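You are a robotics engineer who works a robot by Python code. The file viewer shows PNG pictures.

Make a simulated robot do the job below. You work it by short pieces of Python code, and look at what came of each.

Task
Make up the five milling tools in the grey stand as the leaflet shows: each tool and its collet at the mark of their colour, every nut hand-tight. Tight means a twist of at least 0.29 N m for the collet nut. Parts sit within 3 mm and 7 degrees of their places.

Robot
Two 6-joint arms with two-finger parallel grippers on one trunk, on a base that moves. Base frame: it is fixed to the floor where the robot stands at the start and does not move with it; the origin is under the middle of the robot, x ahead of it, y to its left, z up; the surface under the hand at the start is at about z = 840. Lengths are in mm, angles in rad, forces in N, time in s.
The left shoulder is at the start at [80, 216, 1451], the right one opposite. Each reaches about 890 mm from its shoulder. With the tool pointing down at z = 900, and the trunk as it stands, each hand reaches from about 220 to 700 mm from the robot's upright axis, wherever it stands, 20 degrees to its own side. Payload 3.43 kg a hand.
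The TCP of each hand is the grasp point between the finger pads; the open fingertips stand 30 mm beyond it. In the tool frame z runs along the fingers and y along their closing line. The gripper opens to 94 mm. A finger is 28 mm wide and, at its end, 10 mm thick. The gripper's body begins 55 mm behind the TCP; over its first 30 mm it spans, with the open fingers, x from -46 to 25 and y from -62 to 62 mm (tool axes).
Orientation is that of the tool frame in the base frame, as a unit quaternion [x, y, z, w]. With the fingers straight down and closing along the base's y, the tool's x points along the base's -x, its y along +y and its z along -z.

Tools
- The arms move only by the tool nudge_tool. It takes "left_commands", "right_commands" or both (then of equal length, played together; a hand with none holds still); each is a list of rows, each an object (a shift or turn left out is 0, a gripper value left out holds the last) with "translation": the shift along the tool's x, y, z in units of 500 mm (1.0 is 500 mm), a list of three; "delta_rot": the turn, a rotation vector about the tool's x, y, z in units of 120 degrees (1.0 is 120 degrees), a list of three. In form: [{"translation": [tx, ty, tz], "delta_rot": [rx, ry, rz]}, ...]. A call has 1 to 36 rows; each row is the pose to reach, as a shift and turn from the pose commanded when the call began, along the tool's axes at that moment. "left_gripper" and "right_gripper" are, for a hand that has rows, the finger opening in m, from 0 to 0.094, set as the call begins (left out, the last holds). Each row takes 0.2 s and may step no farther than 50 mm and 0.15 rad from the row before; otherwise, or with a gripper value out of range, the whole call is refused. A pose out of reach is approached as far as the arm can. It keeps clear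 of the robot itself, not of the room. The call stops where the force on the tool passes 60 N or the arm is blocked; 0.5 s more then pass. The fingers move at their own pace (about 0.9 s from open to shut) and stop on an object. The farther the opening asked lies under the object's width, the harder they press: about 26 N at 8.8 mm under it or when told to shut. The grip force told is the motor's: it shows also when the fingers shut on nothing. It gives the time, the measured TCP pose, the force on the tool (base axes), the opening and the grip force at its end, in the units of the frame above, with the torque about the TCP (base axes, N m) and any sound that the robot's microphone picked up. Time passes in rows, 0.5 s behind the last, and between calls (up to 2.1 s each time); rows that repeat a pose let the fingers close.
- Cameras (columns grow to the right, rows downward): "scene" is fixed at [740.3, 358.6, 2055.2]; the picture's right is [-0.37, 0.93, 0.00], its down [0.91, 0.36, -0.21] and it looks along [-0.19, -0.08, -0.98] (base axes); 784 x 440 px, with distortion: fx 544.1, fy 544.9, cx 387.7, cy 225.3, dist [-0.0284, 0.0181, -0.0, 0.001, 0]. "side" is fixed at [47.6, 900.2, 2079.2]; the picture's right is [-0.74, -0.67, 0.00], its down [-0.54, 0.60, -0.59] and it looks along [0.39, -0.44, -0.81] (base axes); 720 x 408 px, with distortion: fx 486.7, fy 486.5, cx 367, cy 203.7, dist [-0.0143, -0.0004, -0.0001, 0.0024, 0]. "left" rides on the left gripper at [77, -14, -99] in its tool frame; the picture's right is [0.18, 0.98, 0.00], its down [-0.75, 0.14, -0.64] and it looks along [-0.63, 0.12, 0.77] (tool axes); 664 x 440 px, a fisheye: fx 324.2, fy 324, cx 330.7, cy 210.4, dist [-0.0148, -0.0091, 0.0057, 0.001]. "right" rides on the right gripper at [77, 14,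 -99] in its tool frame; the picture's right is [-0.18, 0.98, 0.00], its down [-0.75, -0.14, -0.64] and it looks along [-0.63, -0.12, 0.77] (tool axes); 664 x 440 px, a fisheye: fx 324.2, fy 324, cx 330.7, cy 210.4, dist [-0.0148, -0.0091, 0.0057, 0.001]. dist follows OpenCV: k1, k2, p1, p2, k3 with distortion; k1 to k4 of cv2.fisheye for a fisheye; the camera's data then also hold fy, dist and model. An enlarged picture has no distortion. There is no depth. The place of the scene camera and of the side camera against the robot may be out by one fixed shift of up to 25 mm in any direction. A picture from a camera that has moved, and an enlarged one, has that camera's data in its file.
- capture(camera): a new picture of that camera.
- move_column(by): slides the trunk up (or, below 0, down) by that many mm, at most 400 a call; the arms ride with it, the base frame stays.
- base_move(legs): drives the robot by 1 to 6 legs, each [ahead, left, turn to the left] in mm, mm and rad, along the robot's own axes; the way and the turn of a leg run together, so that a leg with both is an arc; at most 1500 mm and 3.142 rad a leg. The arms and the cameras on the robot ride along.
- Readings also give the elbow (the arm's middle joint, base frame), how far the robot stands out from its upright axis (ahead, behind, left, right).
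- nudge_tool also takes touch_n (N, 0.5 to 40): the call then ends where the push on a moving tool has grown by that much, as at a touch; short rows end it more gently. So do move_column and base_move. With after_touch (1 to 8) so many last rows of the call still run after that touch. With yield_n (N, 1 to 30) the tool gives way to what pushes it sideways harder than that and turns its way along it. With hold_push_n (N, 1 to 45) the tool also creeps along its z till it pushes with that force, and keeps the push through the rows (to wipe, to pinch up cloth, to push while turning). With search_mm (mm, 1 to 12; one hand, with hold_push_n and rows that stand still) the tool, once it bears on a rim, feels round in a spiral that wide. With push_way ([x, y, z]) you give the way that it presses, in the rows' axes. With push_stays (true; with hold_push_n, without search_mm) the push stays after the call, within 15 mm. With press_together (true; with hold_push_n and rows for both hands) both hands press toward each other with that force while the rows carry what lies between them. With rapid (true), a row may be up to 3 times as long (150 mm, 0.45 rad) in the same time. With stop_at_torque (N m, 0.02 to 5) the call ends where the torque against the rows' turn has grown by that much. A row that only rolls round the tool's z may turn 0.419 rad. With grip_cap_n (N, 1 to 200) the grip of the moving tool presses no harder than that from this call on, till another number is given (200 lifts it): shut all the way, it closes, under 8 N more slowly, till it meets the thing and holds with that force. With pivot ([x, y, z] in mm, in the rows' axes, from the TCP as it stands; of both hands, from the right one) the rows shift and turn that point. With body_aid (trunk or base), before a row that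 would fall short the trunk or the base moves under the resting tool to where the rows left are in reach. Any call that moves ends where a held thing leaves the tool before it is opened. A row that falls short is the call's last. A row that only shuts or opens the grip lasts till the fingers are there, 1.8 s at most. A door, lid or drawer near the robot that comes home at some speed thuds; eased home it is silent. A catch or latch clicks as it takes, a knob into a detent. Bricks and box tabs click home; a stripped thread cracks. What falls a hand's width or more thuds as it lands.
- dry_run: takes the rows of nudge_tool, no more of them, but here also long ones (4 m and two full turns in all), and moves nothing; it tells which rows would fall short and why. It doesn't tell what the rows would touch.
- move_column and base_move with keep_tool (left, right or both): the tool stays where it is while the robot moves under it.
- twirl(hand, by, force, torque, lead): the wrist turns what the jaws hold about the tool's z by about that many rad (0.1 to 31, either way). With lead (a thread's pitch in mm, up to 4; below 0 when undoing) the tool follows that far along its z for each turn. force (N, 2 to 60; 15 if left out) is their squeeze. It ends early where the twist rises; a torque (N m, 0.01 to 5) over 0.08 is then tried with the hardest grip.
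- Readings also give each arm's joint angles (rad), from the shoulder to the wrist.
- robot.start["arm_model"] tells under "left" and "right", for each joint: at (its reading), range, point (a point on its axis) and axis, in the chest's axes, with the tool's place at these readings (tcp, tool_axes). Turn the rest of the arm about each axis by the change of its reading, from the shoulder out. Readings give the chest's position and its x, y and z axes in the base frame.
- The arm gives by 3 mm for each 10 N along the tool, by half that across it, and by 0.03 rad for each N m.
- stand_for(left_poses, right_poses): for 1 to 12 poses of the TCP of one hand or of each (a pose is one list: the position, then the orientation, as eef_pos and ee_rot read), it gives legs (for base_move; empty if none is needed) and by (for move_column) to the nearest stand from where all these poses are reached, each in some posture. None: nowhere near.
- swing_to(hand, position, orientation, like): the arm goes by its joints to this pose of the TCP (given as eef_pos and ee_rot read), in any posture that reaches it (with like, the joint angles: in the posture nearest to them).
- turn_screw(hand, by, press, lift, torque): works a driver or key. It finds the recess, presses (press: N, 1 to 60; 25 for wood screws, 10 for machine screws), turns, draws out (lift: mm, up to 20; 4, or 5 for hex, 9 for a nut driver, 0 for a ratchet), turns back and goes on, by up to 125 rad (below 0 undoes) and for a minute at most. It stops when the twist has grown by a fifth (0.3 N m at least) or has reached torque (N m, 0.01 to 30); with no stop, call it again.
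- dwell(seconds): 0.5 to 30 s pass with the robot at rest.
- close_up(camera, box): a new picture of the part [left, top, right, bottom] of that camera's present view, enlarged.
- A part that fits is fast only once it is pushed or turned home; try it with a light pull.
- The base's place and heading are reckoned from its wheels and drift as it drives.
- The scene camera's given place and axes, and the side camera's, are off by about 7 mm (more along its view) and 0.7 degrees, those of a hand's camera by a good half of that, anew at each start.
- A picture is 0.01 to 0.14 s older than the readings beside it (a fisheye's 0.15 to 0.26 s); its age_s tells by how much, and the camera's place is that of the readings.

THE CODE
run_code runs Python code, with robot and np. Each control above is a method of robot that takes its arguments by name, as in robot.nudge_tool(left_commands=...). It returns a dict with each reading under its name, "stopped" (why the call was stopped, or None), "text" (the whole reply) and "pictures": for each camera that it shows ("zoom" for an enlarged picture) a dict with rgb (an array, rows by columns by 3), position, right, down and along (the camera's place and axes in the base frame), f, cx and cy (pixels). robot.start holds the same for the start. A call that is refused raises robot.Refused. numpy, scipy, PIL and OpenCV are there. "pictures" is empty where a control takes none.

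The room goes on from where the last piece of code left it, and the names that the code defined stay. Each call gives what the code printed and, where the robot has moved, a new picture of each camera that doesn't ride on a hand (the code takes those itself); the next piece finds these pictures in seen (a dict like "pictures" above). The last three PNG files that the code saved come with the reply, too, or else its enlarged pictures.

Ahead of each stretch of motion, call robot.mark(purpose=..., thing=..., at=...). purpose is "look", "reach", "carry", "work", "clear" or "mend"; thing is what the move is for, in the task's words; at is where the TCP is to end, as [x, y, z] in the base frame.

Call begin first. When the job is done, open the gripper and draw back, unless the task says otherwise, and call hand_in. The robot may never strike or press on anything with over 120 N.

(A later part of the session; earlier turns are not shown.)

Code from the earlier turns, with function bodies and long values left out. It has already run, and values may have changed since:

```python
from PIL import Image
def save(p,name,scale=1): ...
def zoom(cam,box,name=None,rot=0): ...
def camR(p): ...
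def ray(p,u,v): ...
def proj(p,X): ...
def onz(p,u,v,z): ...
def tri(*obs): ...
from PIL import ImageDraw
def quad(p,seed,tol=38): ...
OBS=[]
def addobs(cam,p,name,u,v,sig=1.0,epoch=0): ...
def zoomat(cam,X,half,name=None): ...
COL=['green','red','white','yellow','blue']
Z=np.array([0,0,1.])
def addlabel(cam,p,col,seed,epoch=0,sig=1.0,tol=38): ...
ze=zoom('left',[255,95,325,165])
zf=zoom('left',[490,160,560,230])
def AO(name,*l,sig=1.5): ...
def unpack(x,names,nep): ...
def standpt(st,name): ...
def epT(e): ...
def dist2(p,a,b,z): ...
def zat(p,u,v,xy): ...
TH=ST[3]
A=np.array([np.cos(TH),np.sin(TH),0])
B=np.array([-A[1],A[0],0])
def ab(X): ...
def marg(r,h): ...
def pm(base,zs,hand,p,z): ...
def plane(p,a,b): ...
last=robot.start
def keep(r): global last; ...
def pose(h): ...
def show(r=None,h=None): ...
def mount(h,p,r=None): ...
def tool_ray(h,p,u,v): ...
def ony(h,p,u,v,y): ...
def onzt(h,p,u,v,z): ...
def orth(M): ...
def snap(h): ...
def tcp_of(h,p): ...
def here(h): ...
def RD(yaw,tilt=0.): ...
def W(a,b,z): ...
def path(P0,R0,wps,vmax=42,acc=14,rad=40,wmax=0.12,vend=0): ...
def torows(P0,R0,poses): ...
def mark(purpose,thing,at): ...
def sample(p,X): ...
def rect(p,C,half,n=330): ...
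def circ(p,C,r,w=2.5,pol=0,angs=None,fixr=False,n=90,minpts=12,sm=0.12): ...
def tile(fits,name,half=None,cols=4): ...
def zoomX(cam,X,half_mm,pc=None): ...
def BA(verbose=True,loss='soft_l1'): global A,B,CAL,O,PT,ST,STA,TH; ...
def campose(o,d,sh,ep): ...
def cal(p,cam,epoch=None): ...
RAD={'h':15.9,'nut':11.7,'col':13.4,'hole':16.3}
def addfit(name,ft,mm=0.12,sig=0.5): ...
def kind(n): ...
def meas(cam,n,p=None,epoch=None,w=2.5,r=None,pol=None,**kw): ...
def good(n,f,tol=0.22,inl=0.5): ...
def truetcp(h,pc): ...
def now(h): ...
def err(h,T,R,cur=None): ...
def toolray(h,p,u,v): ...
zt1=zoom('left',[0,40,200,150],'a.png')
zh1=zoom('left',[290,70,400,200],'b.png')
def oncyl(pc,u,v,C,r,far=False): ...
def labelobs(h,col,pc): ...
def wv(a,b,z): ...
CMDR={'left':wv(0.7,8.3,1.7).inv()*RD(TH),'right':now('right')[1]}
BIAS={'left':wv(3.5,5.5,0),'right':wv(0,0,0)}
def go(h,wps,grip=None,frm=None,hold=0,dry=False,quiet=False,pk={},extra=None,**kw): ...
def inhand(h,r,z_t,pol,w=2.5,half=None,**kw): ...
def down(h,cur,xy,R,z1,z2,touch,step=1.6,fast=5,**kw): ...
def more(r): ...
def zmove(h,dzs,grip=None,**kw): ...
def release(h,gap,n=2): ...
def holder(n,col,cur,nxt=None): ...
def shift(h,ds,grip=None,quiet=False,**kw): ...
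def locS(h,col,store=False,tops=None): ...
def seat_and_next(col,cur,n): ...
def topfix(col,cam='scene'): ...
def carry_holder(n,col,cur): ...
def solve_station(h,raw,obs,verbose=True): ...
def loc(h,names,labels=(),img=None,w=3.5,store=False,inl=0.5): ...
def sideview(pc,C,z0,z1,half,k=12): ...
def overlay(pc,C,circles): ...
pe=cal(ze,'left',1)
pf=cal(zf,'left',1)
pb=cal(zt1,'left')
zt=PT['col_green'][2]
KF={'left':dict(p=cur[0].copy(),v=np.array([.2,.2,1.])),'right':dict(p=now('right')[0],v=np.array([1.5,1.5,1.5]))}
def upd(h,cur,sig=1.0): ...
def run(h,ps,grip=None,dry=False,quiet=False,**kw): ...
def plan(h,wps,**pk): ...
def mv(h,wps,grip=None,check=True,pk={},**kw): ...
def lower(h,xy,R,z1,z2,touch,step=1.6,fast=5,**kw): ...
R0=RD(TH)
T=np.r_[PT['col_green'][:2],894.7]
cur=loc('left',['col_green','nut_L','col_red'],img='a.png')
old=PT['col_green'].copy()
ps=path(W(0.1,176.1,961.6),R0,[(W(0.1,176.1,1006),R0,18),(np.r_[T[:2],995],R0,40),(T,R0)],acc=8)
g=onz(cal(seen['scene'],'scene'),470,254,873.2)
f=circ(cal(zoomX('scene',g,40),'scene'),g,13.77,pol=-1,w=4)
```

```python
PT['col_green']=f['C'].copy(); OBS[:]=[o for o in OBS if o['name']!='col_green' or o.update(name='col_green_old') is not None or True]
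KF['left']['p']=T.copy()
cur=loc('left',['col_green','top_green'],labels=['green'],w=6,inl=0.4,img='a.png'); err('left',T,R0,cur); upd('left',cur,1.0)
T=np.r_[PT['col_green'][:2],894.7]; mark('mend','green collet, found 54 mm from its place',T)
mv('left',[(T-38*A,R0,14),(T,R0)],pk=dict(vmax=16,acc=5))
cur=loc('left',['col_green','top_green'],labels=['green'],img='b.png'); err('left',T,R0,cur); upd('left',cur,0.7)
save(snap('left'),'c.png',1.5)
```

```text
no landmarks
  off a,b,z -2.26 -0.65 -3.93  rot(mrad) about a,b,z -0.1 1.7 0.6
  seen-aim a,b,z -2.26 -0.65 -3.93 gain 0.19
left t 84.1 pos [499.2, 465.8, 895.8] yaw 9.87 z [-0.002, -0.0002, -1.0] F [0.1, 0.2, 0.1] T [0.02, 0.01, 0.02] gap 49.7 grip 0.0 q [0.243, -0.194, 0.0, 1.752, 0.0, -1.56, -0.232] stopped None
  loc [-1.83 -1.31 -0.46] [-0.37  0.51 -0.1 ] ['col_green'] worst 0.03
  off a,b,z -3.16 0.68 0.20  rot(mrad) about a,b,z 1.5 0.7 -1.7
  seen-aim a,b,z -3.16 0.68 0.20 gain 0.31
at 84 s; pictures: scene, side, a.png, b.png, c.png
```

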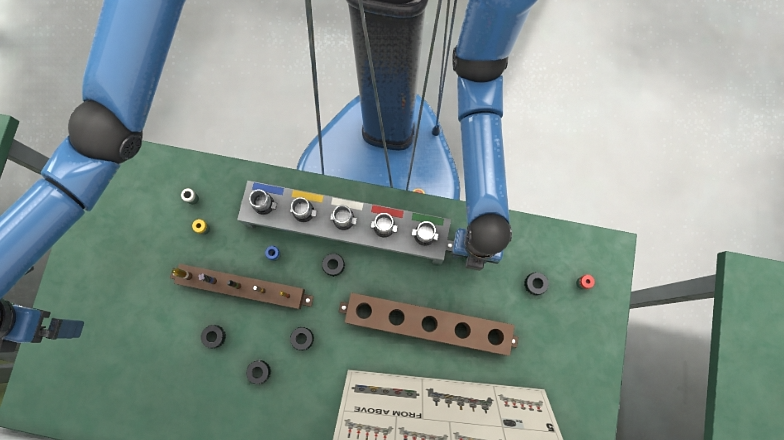

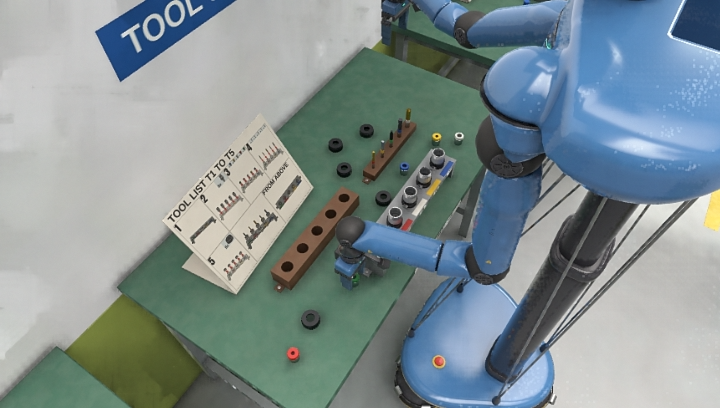

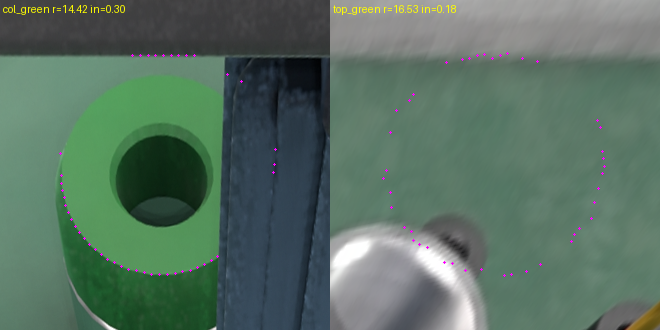

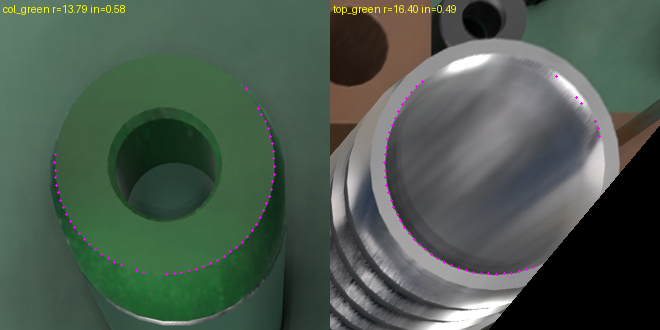

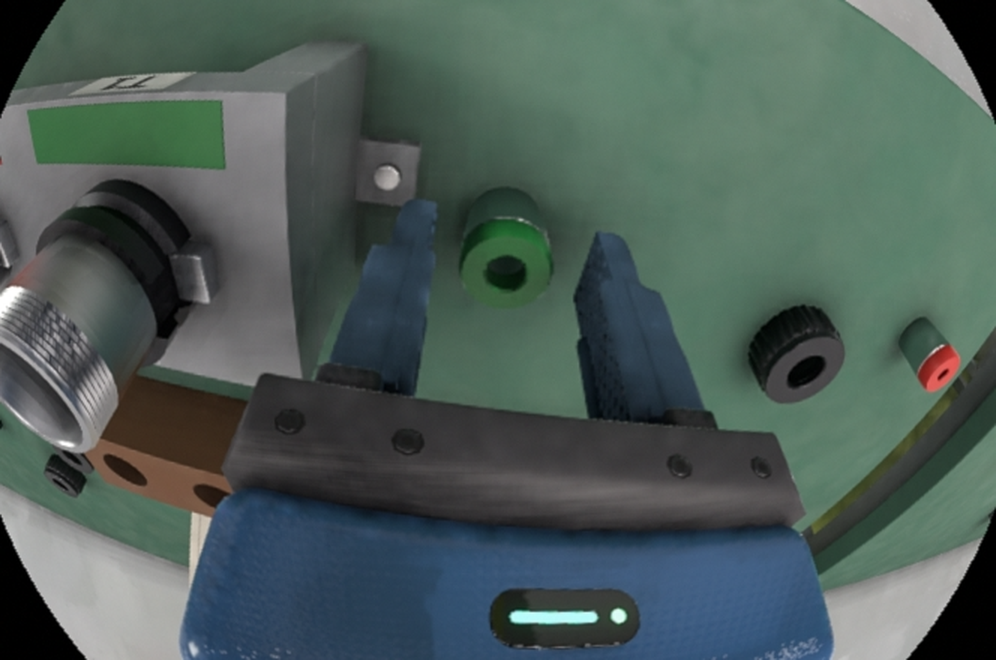

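```python
KF['left']['p']=T+0.8*(cur[0]-T); KF['left']['v'][:]=0.4
r=run('left',[(T,R0)]*3,grip=21); assert 26<r['left_finger_gap']<32
T2=np.r_[PT['top_green'][:2],1019.5]; mark('carry','green collet',[*T2[:2],989])
mv('left',[(np.r_[T[:2],1030],R0,35),(T2+[0,0,7],R0,10),(T2,R0)],pk=dict(acc=6,vmax=32))
cur=locS('left','green'); err('left',T2,R0,cur); upd('left',cur,0.9)
f,c=inhand('left',13.77,21.5,0); print('  in hand',c,round(f['r'],2),f['inl'])
ft=meas('left','top_green',pol=1); print(ab(ft['C']),ft['r'],ft['inl'])
tile([('c',f),('t',ft)],'b.png'); zq=zoom('left',[280,90,400,230],'a.png')
```

```text
left t 84.8 pos [502.2, 465.9, 894.8] yaw 9.87 z [-0.0042, 0.0016, -1.0] F [0.5, -0.1, -0.5] T [0.02, 0.03, -0.01] gap 29.2 grip 21.4 q [0.237, -0.187, 0.0, 1.745, -0.002, -1.559, -0.229] stopped None
left t 87.9 pos [507.8, 358.8, 1019.4] yaw 9.87 z [-0.002, -0.0002, -1.0] F [0.7, -0.7, -1.9] T [-0.01, -0.03, 0.01] gap 28.8 grip 21.5 q [-0.143, -0.213, 0.0, 2.162, 0.0, -1.951, 0.152] stopped None
  loc [ 0.09 -0.98  0.51] [-0.45  0.21  0.19] ['lab_green', 'lab_red', 'top_red', 'top_white'] worst 0.17
  off a,b,z 1.48 -0.24 0.02  rot(mrad) about a,b,z 0.2 -0.1 -1.0
  seen-aim a,b,z 1.48 -0.24 0.02 gain 0.39
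  in hand [ 1.53  0.37 21.5 ] 13.79 0.7555555555555555
[  0.51 176.29] 16.432755624971232 0.34444444444444444
at 88 s; pictures: scene, side, b.png, a.png
```

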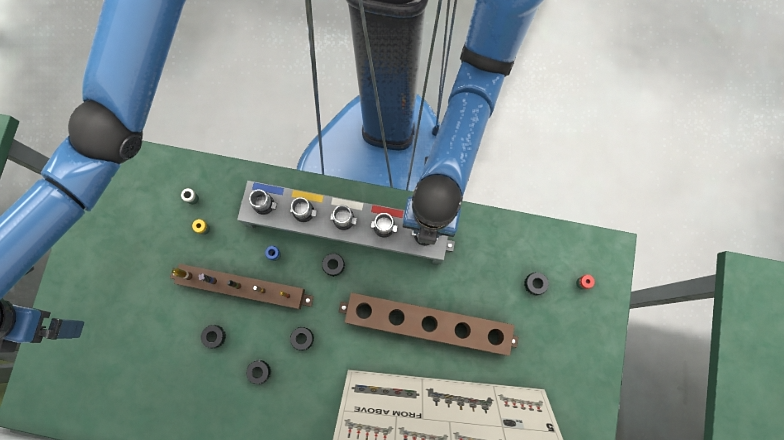

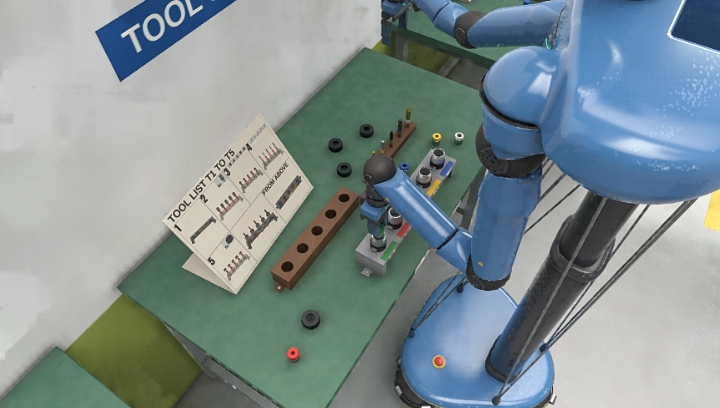

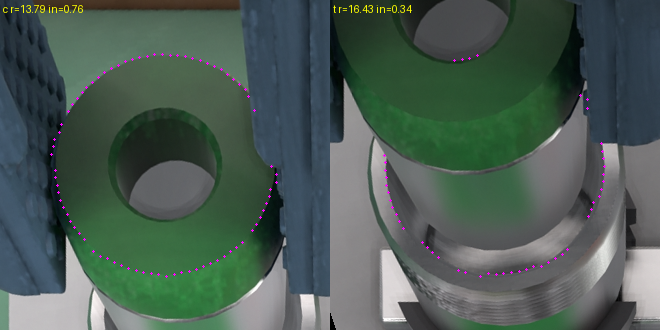

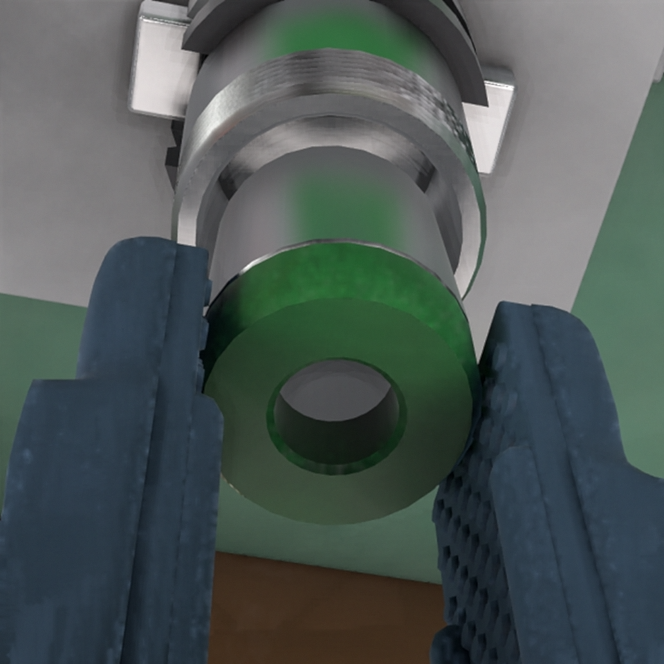

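```python
xy=PT['top_green']-cur[1].apply([c[0],c[1],0])+0.2*A
KF['left']['p']+=0.3*A
lower('left',xy,R0,996,984,6,step=1.5,fast=4)
cur=locS('left','green'); err('left',np.r_[xy[:2],989.1],R0,cur); upd('left',cur,0.5)
f,c=inhand('left',13.77,21.5,0); print('  in hand',c,round(f['r'],2),f['inl'])
zq=zoom('left',[280,90,400,230],'a.png'); save(zoomX('side',PT['top_green'],45),'b.png')
```

```text
left t 90.7 pos [508.0, 360.3, 992.5] yaw 9.87 z [-0.002, -0.0002, -1.0] F [-0.1, 1.3, -1.9] T [0.0, -0.02, 0.01] gap 28.8 grip 22.3 q [-0.141, -0.227, 0.0, 2.087, 0.0, -1.862, 0.15] stopped stopped in row 12 (left hand): the force on the tool changed by as much as was asked; the commanded pose now lies on the row's line, as far along as the tool got
  loc [-0.33 -0.36 -0.67] [-0.06  0.   -0.16] ['lab_green', 'lab_red', 'top_red', 'top_white'] worst 0.22
  off a,b,z 1.38 0.30 2.77  rot(mrad) about a,b,z 0.1 2.1 -1.2
  seen-aim a,b,z 1.38 0.30 -0.63 gain 0.58
  in hand [ 1.54  0.38 21.5 ] 13.78 0.7333333333333333
at 91 s; pictures: scene, side, a.png, b.png
```

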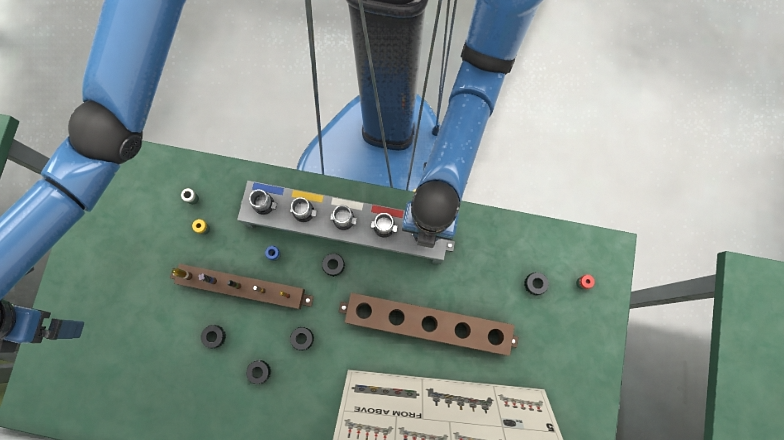

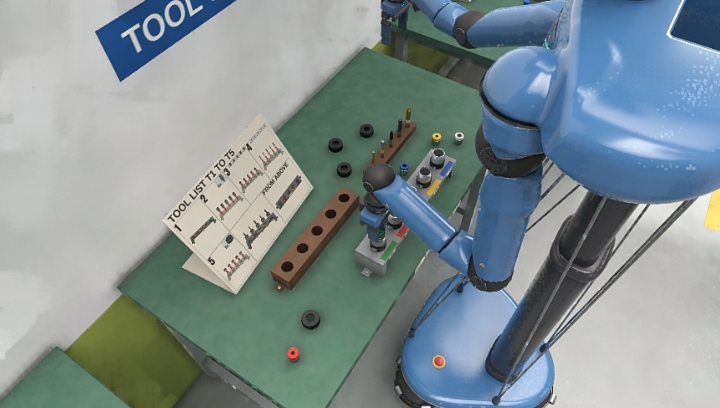

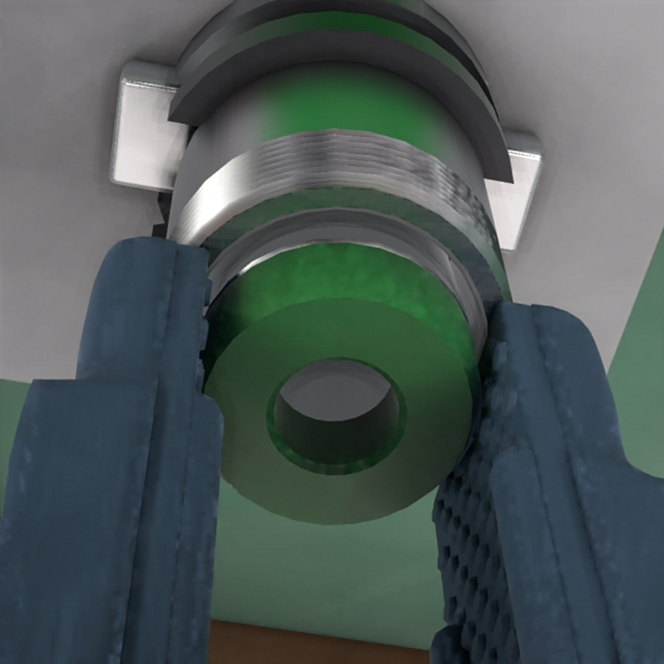

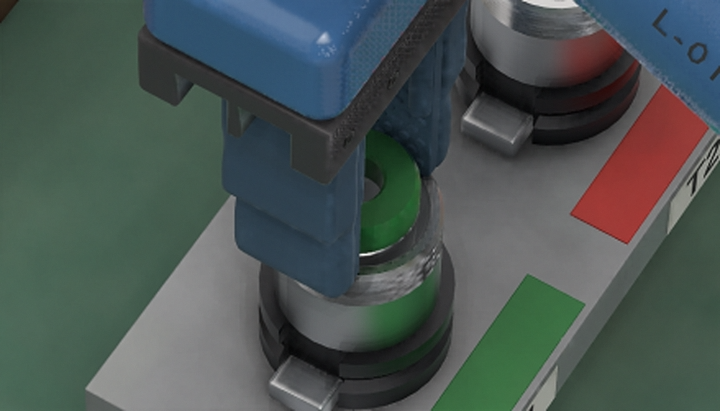

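```python
xy=PT['top_green']-cur[1].apply([c[0],c[1],0])
KF['left']['p'][:2]=cur[0][:2]; KF['left']['p'][2]=cur[0][2]
mark('work','green collet: press home',[*xy[:2],989])
z0=cur[0][2]
run('left',[(np.r_[xy[:2],z0+0.3],R0)]+[(np.r_[xy[:2],z0-k],R0) for k in(1,2.5,4,5.5,7,7)])
cur=locS('left','green'); err('left',np.r_[xy[:2],989.1],R0,cur)
f,c=inhand('left',13.77,21.5,0); print('  in hand',c,round(f['r'],2),f['inl'])
zq=zoom('left',[280,90,400,230],'a.png'); save(zoomX('side',PT['top_green'],45),'b.png')
```

```text
left t 92.2 pos [505.5, 359.1, 992.3] yaw 9.87 z [-0.002, -0.0002, -1.0] F [-3.8, 1.2, 16.2] T [-0.02, 0.11, -0.02] gap 28.8 grip 21.6 q [-0.141, -0.229, 0.0, 2.084, 0.0, -1.859, 0.152] stopped None
  loc [-0.53 -1.46 -0.52] [-1.3   0.52  1.23] ['lab_green', 'lab_red', 'top_red', 'top_white'] worst 0.16
  off a,b,z -0.68 -0.22 2.64  rot(mrad) about a,b,z -0.1 0.4 -1.4
  in hand [ 1.53  0.36 21.5 ] 13.79 0.6333333333333333
at 92 s; pictures: scene, side, a.png, b.png
```

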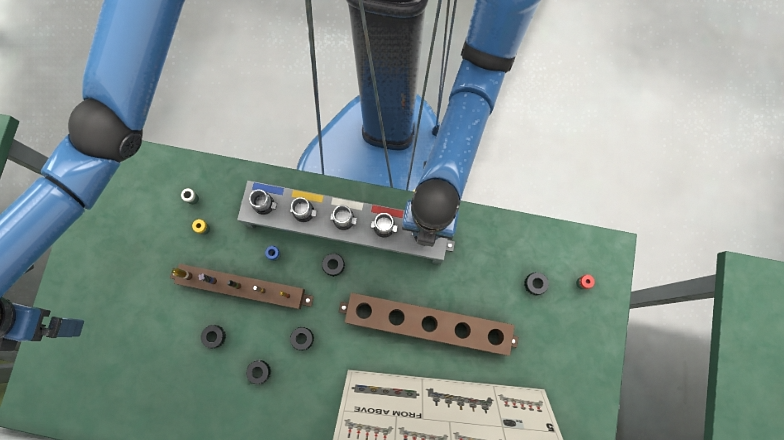

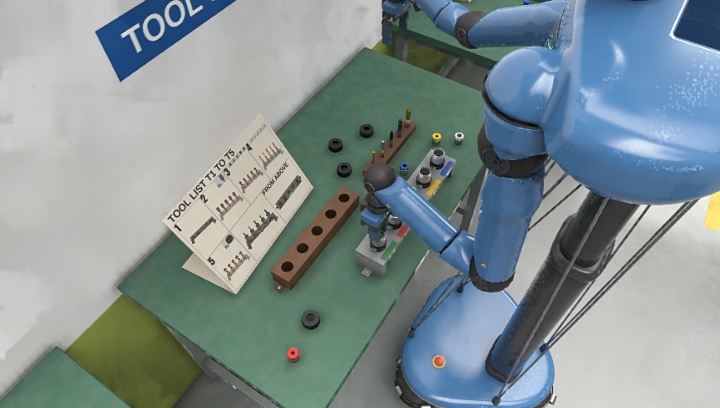

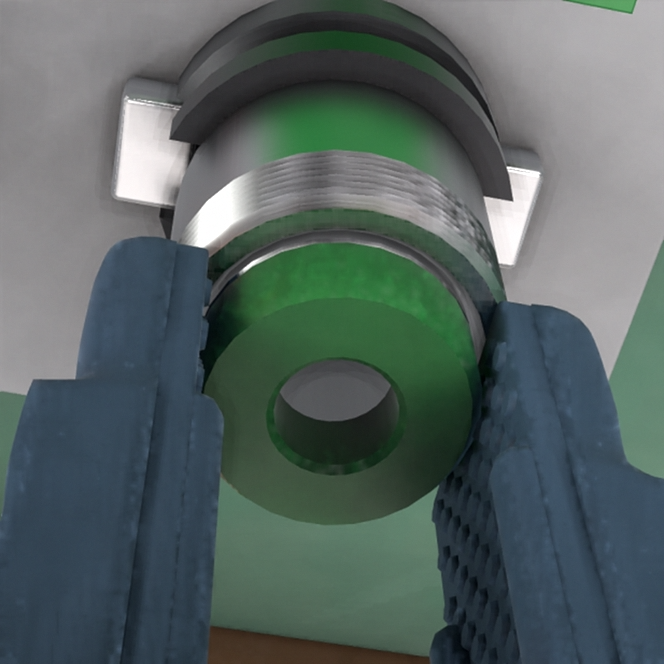

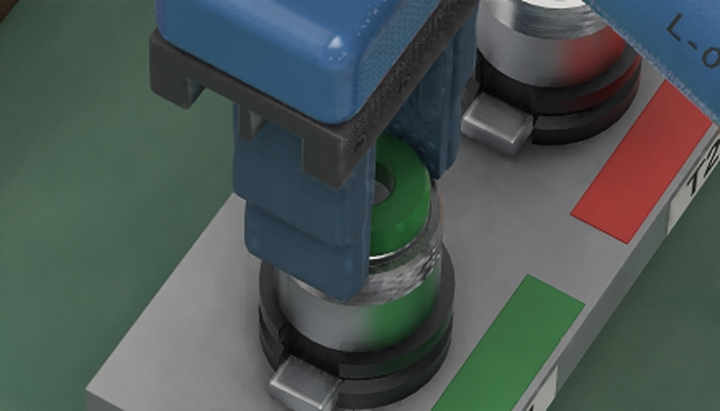

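```python
ims=[]
for col in['blue','yellow','white']:
    pc=cal(zoomX('scene',PT['top_'+col],26),'scene'); C=PT['top_'+col].copy(); C[2]=935
    away=(C-pc['position'])*[1,1,0]; an=np.degrees(np.arctan2(away@B,away@A))
    f=circ(pc,C,15,w=2,pol=-1,angs=[(an-85,an+85)])
    d=f['C']-C; u=away/np.linalg.norm(away); slope=np.linalg.norm(away)/(pc['position'][2]-935)
    print(col,'r',round(f['r'],2),f['inl'],'z',935+(d@u)/slope)
    ims.append((col,f))
tile(ims,'a.png')
pc=cal(zh1,'left')
Image.fromarray(overlay(pc,PT['h1'],[(15.2,941.4-23),(15.2,941.4-27)])).save('b.png')
for u,v in[(305,460),(245,447),(370,447),(205,410),(410,410)]: print([oncyl(pc,u,v,PT['h1'],r,True) for r in(13,14,15,16)])
```

```text
blue r 14.68 0.32558139534883723 z 930.7146587648213
yellow r 14.15 0.6511627906976745 z 932.4424759383656
white r 14.55 0.37209302325581395 z 930.5471934811259
[918.6, 916.8, 915.1, 913.4]
[918.6, 916.6, 914.6, 912.7]
[921.1, 919.1, 917.0, 915.1]
[918.9, 915.6, 912.7, 910.1]
[926.0, 921.6, 918.1, 915.1]
at 92 s; pictures: a.png, b.png
```

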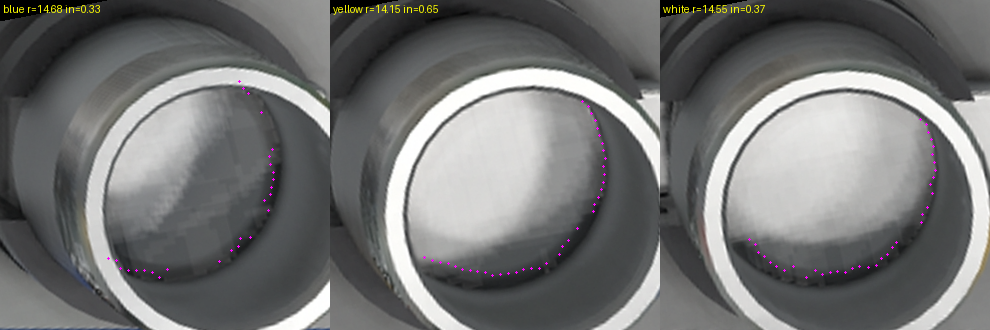

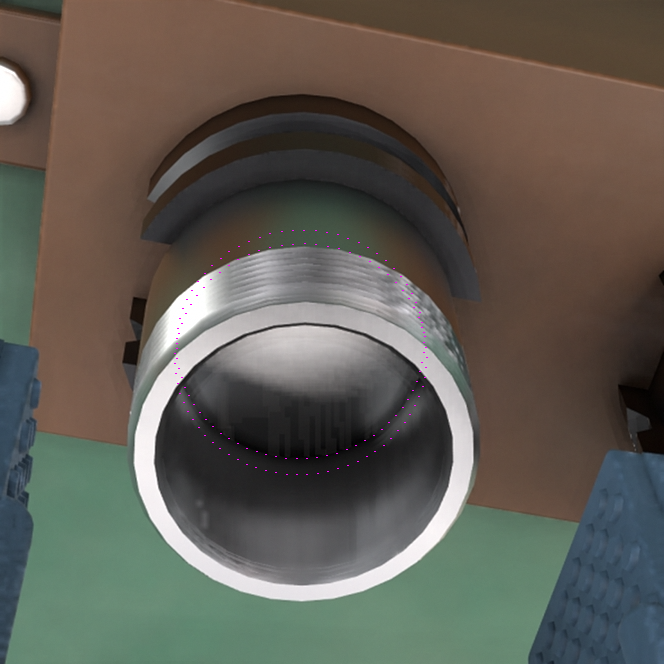

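```python
zs=cur[0][2]
run('left',[(np.r_[xy[:2],z],R0) for z in(z0-3,z0,z0+2.5,z0+2.5,z0+2.5)])
cur=locS('left','green'); err('left',np.r_[xy[:2],zs],R0,cur); upd('left',cur,0.5)
```

```text
left t 93.3 pos [506.0, 359.5, 994.3] yaw 9.87 z [-0.002, -0.0002, -1.0] F [0.3, -0.6, -0.9] T [-0.01, 0.0, -0.01] gap 28.8 grip 22.3 q [-0.145, -0.23, 0.0, 2.098, 0.0, -1.868, 0.154] stopped None
  loc [-0.15 -0.27  0.1 ] [-0.01  0.25 -0.06] ['lab_red', 'top_red', 'top_white'] worst 0.15
  off a,b,z -0.16 -0.22 2.44  rot(mrad) about a,b,z -0.2 0.2 -1.5
  seen-aim a,b,z -0.16 -0.22 -0.19 gain 0.42
at 93 s; pictures: scene, side, 492_zoom.png, 493_zoom.png, 494_zoom.png
```

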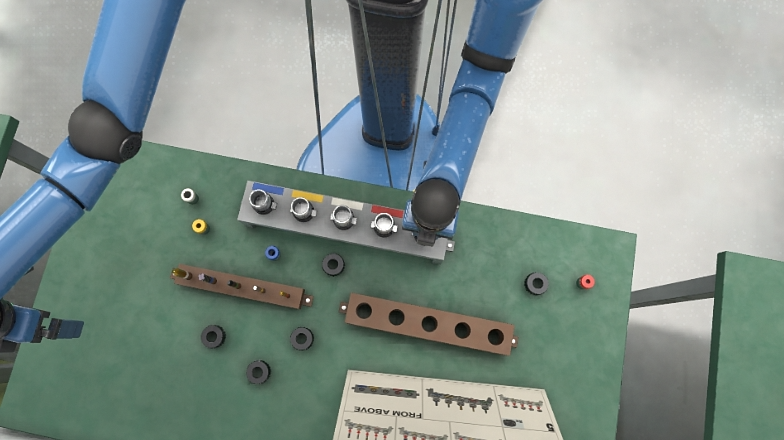

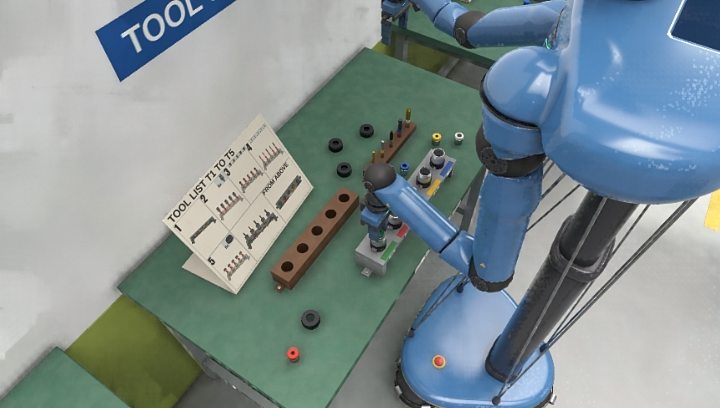

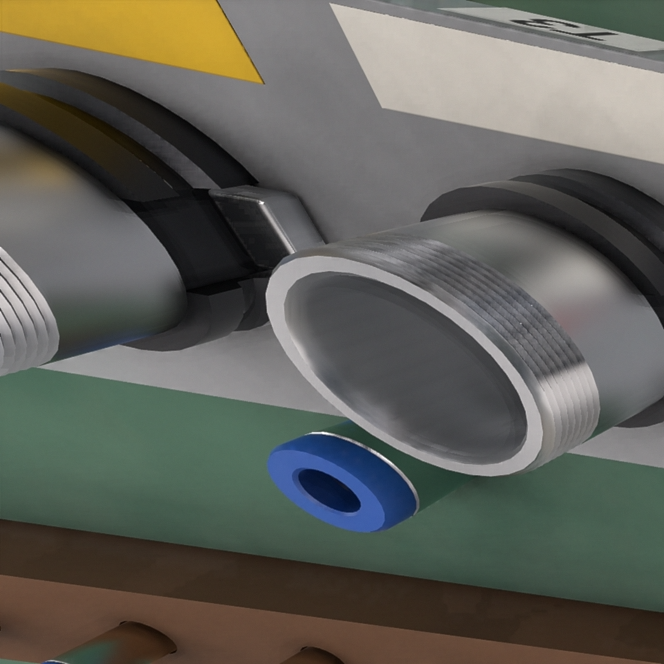

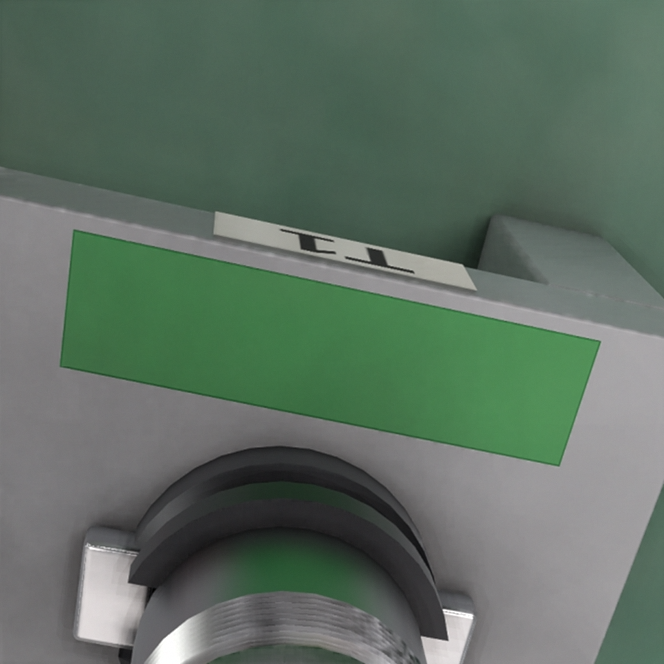

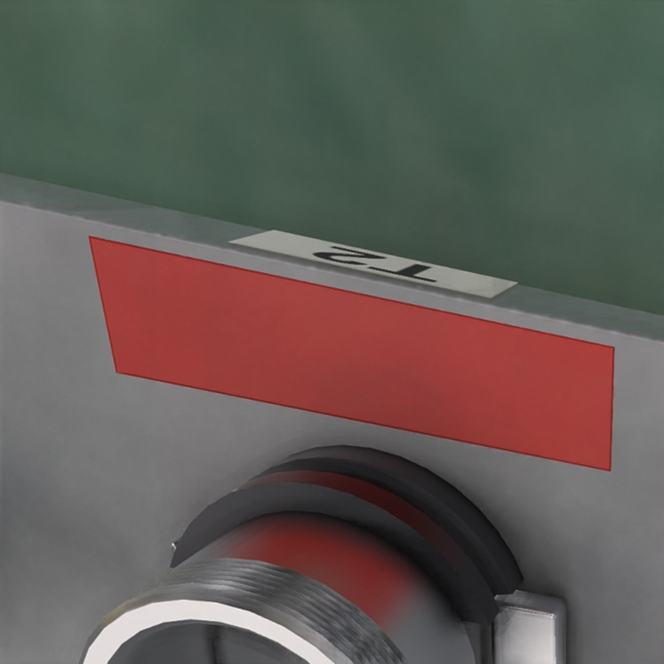

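```python
def find(n,cam='scene',w=4,r=None,pol=None):
    k=kind(n); f=circ(cal(zoomX(cam,PT[n],RAD[k]+14),cam),PT[n],RAD[k],pol={'top':1,'nut':1,'col':-1,'ctop':-1}[k],w=w)
    ok=f is not None and f['inl']>0.6 and abs(f['r']-RAD[k])<0.25
    print('  ',n,cam,'moved by',None if f is None else (f['C']-PT[n])[:2],None if f is None else (round(f['r'],2),round(f['inl'],2)),'ok' if ok else 'NOT SURE')
    return f if ok else None
xy2=xy+0.1*A+0.15*B
run('left',[(np.r_[xy2[:2],z],R0) for z in(zs+0.7,zs-0.8)])
mark('clear','green collet',[*xy[:2],1010])
run('left',[(np.r_[xy2[:2],zs-0.5],R0)],grip=48)
PT['ctop_green']=np.r_[PT['top_green'][:2],970.2]
find('col_red'); 
T=np.r_[PT['col_red'][:2],918]; mark('reach','red collet',[*T[:2],894.7])
mv('left',[(np.r_[xy[:2],1016],R0,10),(np.r_[xy[:2],1014]+60*B,R0,40),(T+[0,0,30],R0,30),(T,R0)],pk=dict(acc=7))
cur=loc('left',['col_red','nut_L'],img='a.png'); err('left',T,R0,cur); upd('left',cur,0.9)
f=find('ctop_green'); save(snap('left'),'b.png')
if f: PT['ctop_green']=f['C']; save(f['p'],'c.png')
```

```text
left t 93.9 pos [506.7, 360.6, 992.5] yaw 9.87 z [-0.002, -0.0002, -1.0] F [-0.9, -0.3, 1.1] T [-0.04, 0.02, 0.02] gap 28.8 grip 22.0 q [-0.141, -0.23, 0.0, 2.089, 0.0, -1.861, 0.15] stopped None
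left t 94.7 pos [506.9, 360.5, 992.2] yaw 9.87 z [-0.002, -0.0002, -1.0] F [-0.2, -0.5, -0.4] T [0.02, 0.01, -0.02] gap 47.8 grip 0.0 q [-0.141, -0.23, 0.0, 2.087, 0.0, -1.859, 0.15] stopped None
   col_red scene moved by [0.18 0.21] (np.float64(13.74), 0.93) ok
left t 98.2 pos [466.4, 723.3, 919.3] yaw 9.87 z [-0.002, -0.0002, -1.0] F [0.1, 0.6, 0.2] T [0.02, -0.01, -0.03] gap 47.8 grip 0.1 q [0.853, 0.222, 0.0, 1.36, 0.0, -1.583, -0.845] stopped None
  loc [-0.46  1.08  3.35] [ 0.06 -0.38  0.4 ] ['col_red', 'nut_L'] worst 0.21
  off a,b,z 0.19 1.20 3.79  rot(mrad) about a,b,z -0.7 0.8 -1.9
  seen-aim a,b,z 0.19 1.20 3.79 gain 0.41
   ctop_green scene moved by [ 0.63 -0.7 ] (np.float64(13.7), 0.96) ok
at 98 s; pictures: scene, side, a.png, b.png, c.png
```

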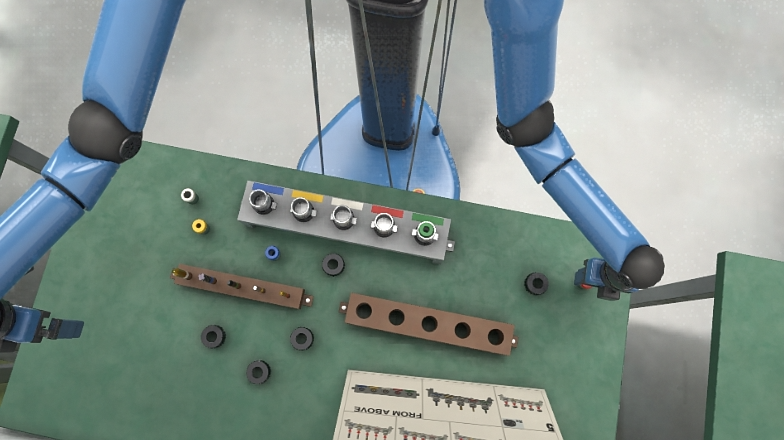

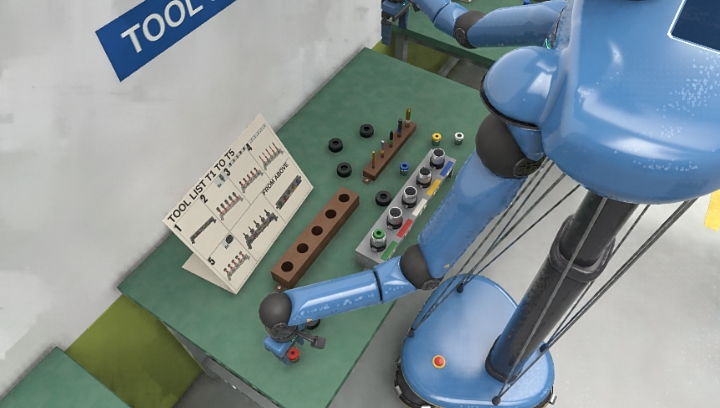

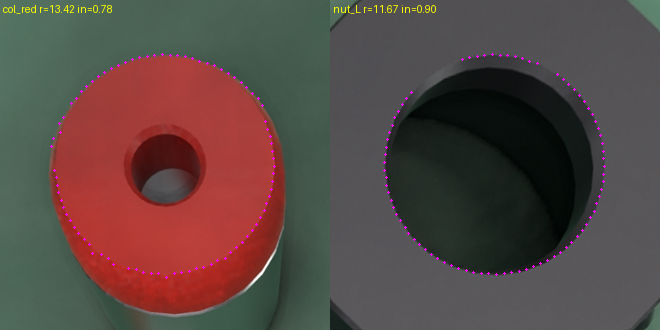

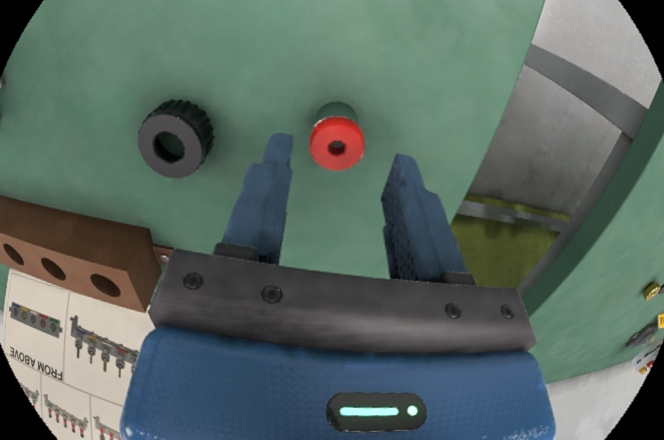

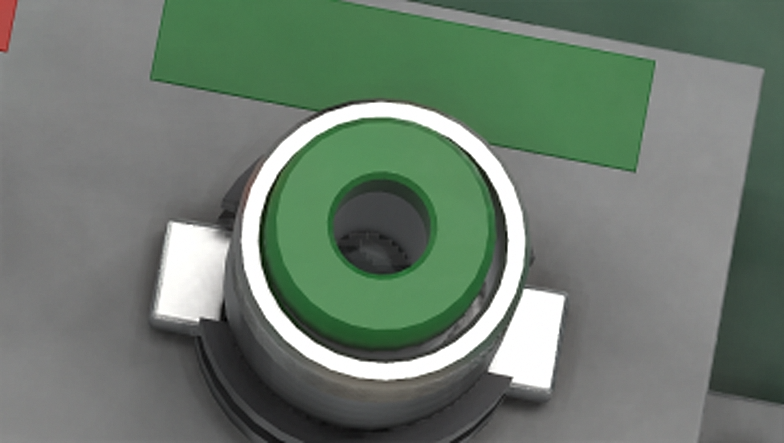

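```python
def updz(h,cur,g=0.8): KF[h]['p'][2]+=g*(cur[0][2]-KF[h]['p'][2])
def grab_collet(h,col):
    T=np.r_[PT['col_'+col][:2],894.4]
    mv(h,[(T,R0)],pk=dict(vmax=12,acc=5))
    cur=loc(h,['col_'+col],inl=0.4); err(h,T,R0,cur); upd(h,cur,0.6)
    assert np.linalg.norm((cur[0]-T))<4.5
    r=run(h,[(T,R0)]*2,grip=21); assert 26<r[h+'_finger_gap']<32
    return T
def over_holder(h,col,via):
    T2=np.r_[PT['top_'+col][:2],1020.]; mark('carry',col+' collet',[*T2[:2],991.5])
    mv(h,via+[(T2+[0,0,8],R0,12),(T2,R0)],pk=dict(acc=6.5))
    cur=locS(h,col); err(h,T2,R0,cur); upd(h,cur,0.8)
    f,c=inhand(h,13.77,21.2,0); print('  in hand',c,round(f['r'],2),f['inl'])
    tile([('c',f)],'b.png'); zoom(h,[270,90,400,230],'a.png')
    return cur,c
def seat_collet(h,col,cur,c):
    xy=PT['top_'+col]-cur[1].apply([c[0],c[1],0])
    lower(h,xy,R0,997,986,8,step=1.5,fast=4)
    cur=locS(h,col); err(h,np.r_[xy[:2],991.5],R0,cur); upd(h,cur,0.5)
    zoom(h,[270,90,400,230],'a.png')
    return cur,xy
def locS(h,col,store=False):
    k=COL.index(col); near=[c for c in COL if abs(COL.index(c)-k)<=1]
    return loc(h,[('ctop_' if 'ctop_'+c in PT else 'top_')+c for c in COL[max(k-2,0):k+3] if c!=col],labels=near,store=store)
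updz('left',cur)
T=grab_collet('left','red')
Tr=PT['top_red']
cur,c=over_holder('left','red',[(np.r_[T[:2],985],R0,60),(W(62,200,1030),R0,70)])
```

```text
left t 99.5 pos [464.9, 723.4, 890.3] yaw 9.87 z [-0.002, -0.0002, -1.0] F [-0.1, 0.0, 0.6] T [-0.02, 0.0, 0.01] gap 47.8 grip 0.1 q [0.855, 0.234, 0.0, 1.253, 0.0, -1.489, -0.846] stopped None
  loc [ 0.1  -0.36  0.52] [-0.06 -0.12 -0.07] ['col_red'] worst 0.01
  off a,b,z -0.64 0.60 -2.21  rot(mrad) about a,b,z -0.6 2.9 -2.7
  seen-aim a,b,z -0.64 0.60 -2.21 gain 0.50
left t 100.4 pos [466.2, 723.1, 893.5] yaw 9.87 z [-0.002, -0.0002, -1.0] F [0.5, 0.6, -0.4] T [0.02, -0.01, 0.0] gap 29.3 grip 21.2 q [0.853, 0.234, 0.0, 1.258, 0.0, -1.492, -0.845] stopped None
left t 104.7 pos [519.0, 272.1, 1017.4] yaw 9.87 z [-0.002, -0.0002, -1.0] F [0.4, -0.1, -1.6] T [-0.03, -0.02, 0.0] gap 28.6 grip 25.6 q [-0.449, -0.145, 0.0, 2.094, 0.0, -1.951, 0.457] stopped None
  loc [-0.12 -0.15  2.1 ] [-0.39  0.02  0.74] ['lab_green', 'lab_red', 'top_white', 'top_yellow'] worst 0.19
  off a,b,z -0.25 -0.82 -0.84  rot(mrad) about a,b,z 0.3 0.6 -1.7
  seen-aim a,b,z -0.25 -0.82 -0.84 gain 0.57
  in hand [-1.58  0.56 21.2 ] 13.95 0.7777777777777778
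at 105 s; pictures: scene, side, b.png, a.png
```

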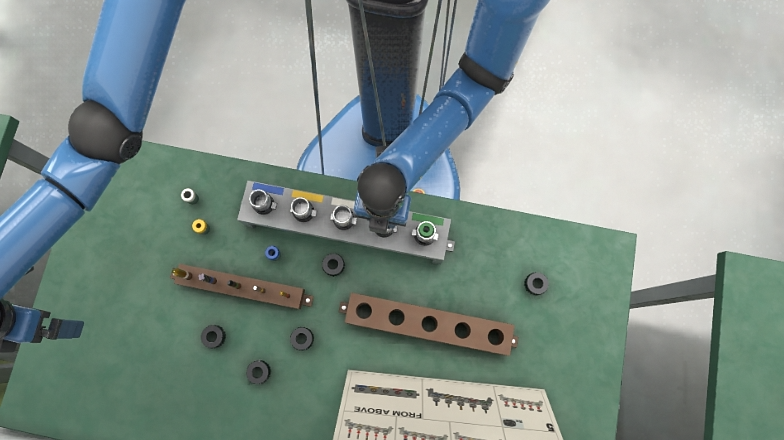

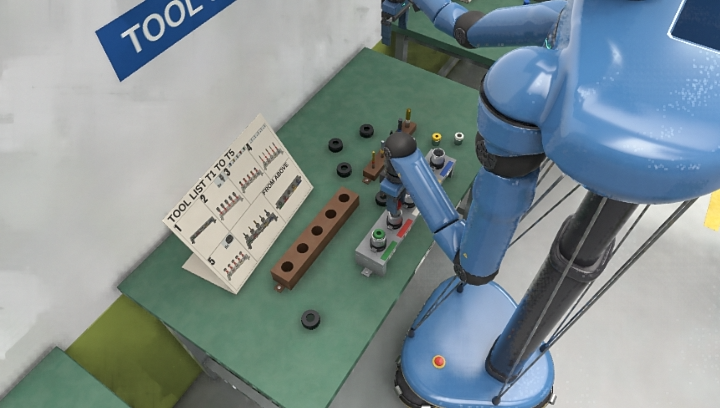

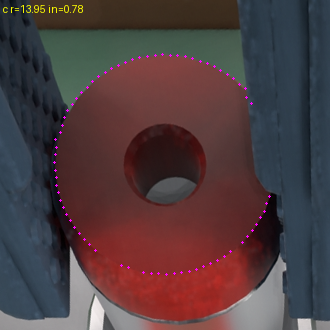

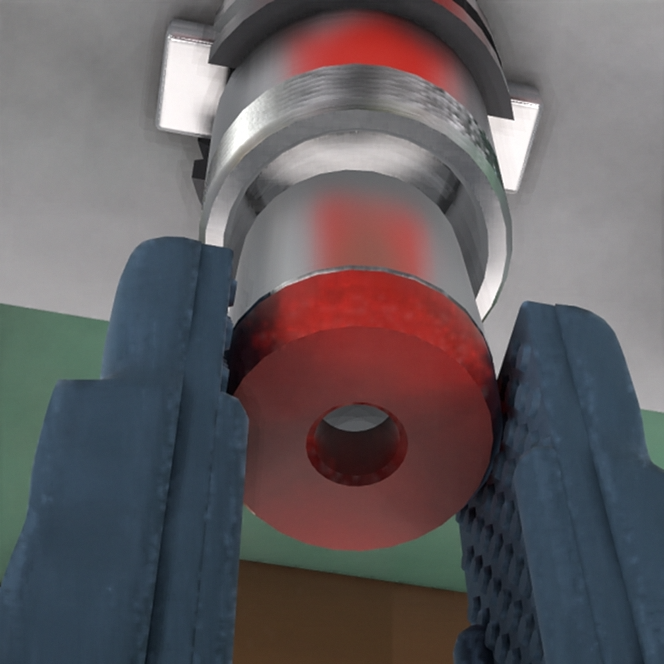

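```python
def inhand(h,r,z_t,pol,w=2.8,half=None,scale=True,**kw):
    pc=cal(snap(h),h); p,R=truetcp(h,pc); X=p+R.apply([0,0,z_t])
    f=circ(cal(zoomX(h,X,half or r+12,pc),h),X,r,w=w,pol=pol,**kw); C=f['C']
    if scale: C=pc['position']+(C-pc['position'])*r/f['r']
    return f,R.inv().apply(C-p)
f,c=inhand('left',13.77,21.2,0); print(c)
cur,xy=seat_collet('left','red',cur,c); print('collet top',cur[0][2]-c[2])
```

```text
[-0.52  0.3  19.62]
left t 107.6 pos [518.3, 273.6, 992.7] yaw 9.87 z [-0.002, -0.0002, -1.0] F [-0.6, 0.2, 1.0] T [0.05, -0.01, 0.02] gap 28.6 grip 25.4 q [-0.447, -0.162, 0.0, 2.03, 0.0, -1.869, 0.456] stopped stopped in row 12 (left hand): the force on the tool changed by as much as was asked; the commanded pose now lies on the row's line, as far along as the tool got
  loc [-0.81 -0.13 -0.15] [-0.62  0.03  1.36] ['ctop_green', 'lab_green', 'lab_red', 'lab_white', 'top_white', 'top_yellow'] worst 2.35
  off a,b,z -0.14 0.00 0.50  rot(mrad) about a,b,z 0.1 0.5 -1.2
  seen-aim a,b,z -0.14 0.00 -0.70 gain 0.61
collet top 972.3821043171145
at 108 s; pictures: scene, side, a.png
```

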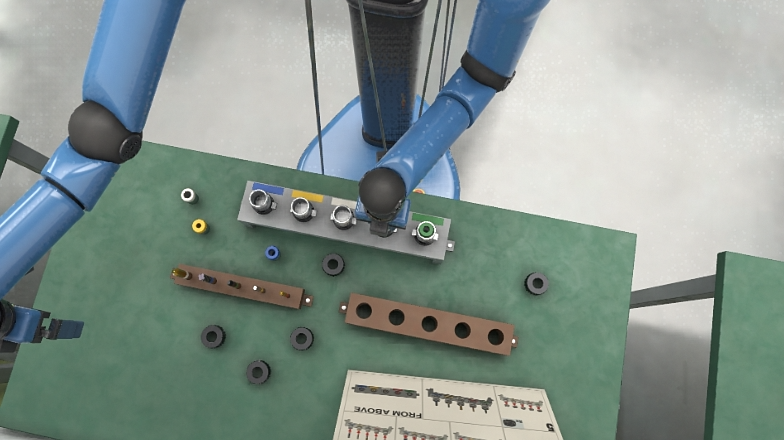

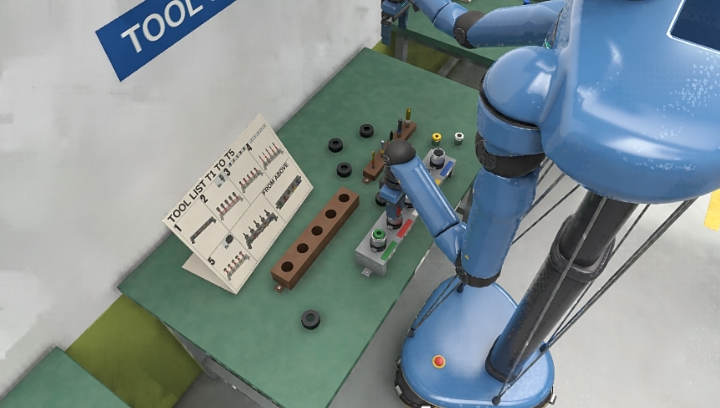

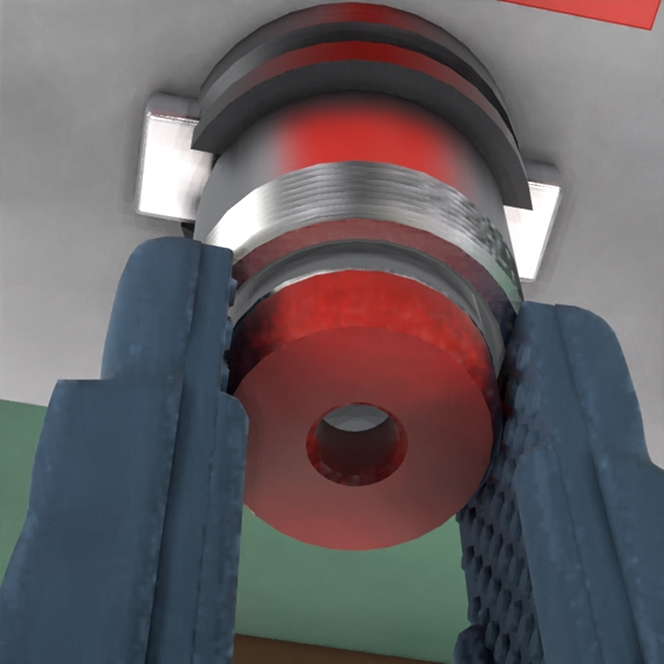

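```python
def tri_circle(n,cams,r,pol,z0=None,w=3.5,img=None):
    C=PT[n].copy(); 
    if z0: C[2]=z0
    for it in range(2):
        obs=[];fs=[]
        for cam in cams:
            f=circ(cal(zoomX(cam,C,r+13),cam),C,r,pol=pol,w=w if it==0 else 1.5); fs.append((cam,f))
            if f and f['inl']>0.5: obs.append((f['p'],*proj(f['p'],f['C'])[0]))
        if len(obs)<2: print('too few'); break
        C,e=tri(*obs)
    print('  ',n,ab(C),C[2].round(2),e,[(c,None if f is None else (round(f['r'],2),round(f['inl'],2))) for c,f in fs])
    if img: tile(fs,img)
    return C
C=tri_circle('ctop_green',['scene','left','side'],13.77,-1,z0=967,img='a.png')
C2=tri_circle('top_white',['scene','left','side'],16.36,1)
```

```text
ctop_green [ -0.27 175.61] 967.15 [0.2, 0.2, 0.2] [('scene', (np.float64(13.73), 0.97)), ('left', (np.float64(13.78), 0.6)), ('side', (np.float64(13.7), 0.64))]
   top_white [0.12 0.34] 959.17 [0.0, 0.0] [('scene', (np.float64(16.33), 1.0)), ('left', (np.float64(16.36), 1.0)), ('side', (np.float64(15.87), 0.28))]
at 108 s; pictures: a.png
```

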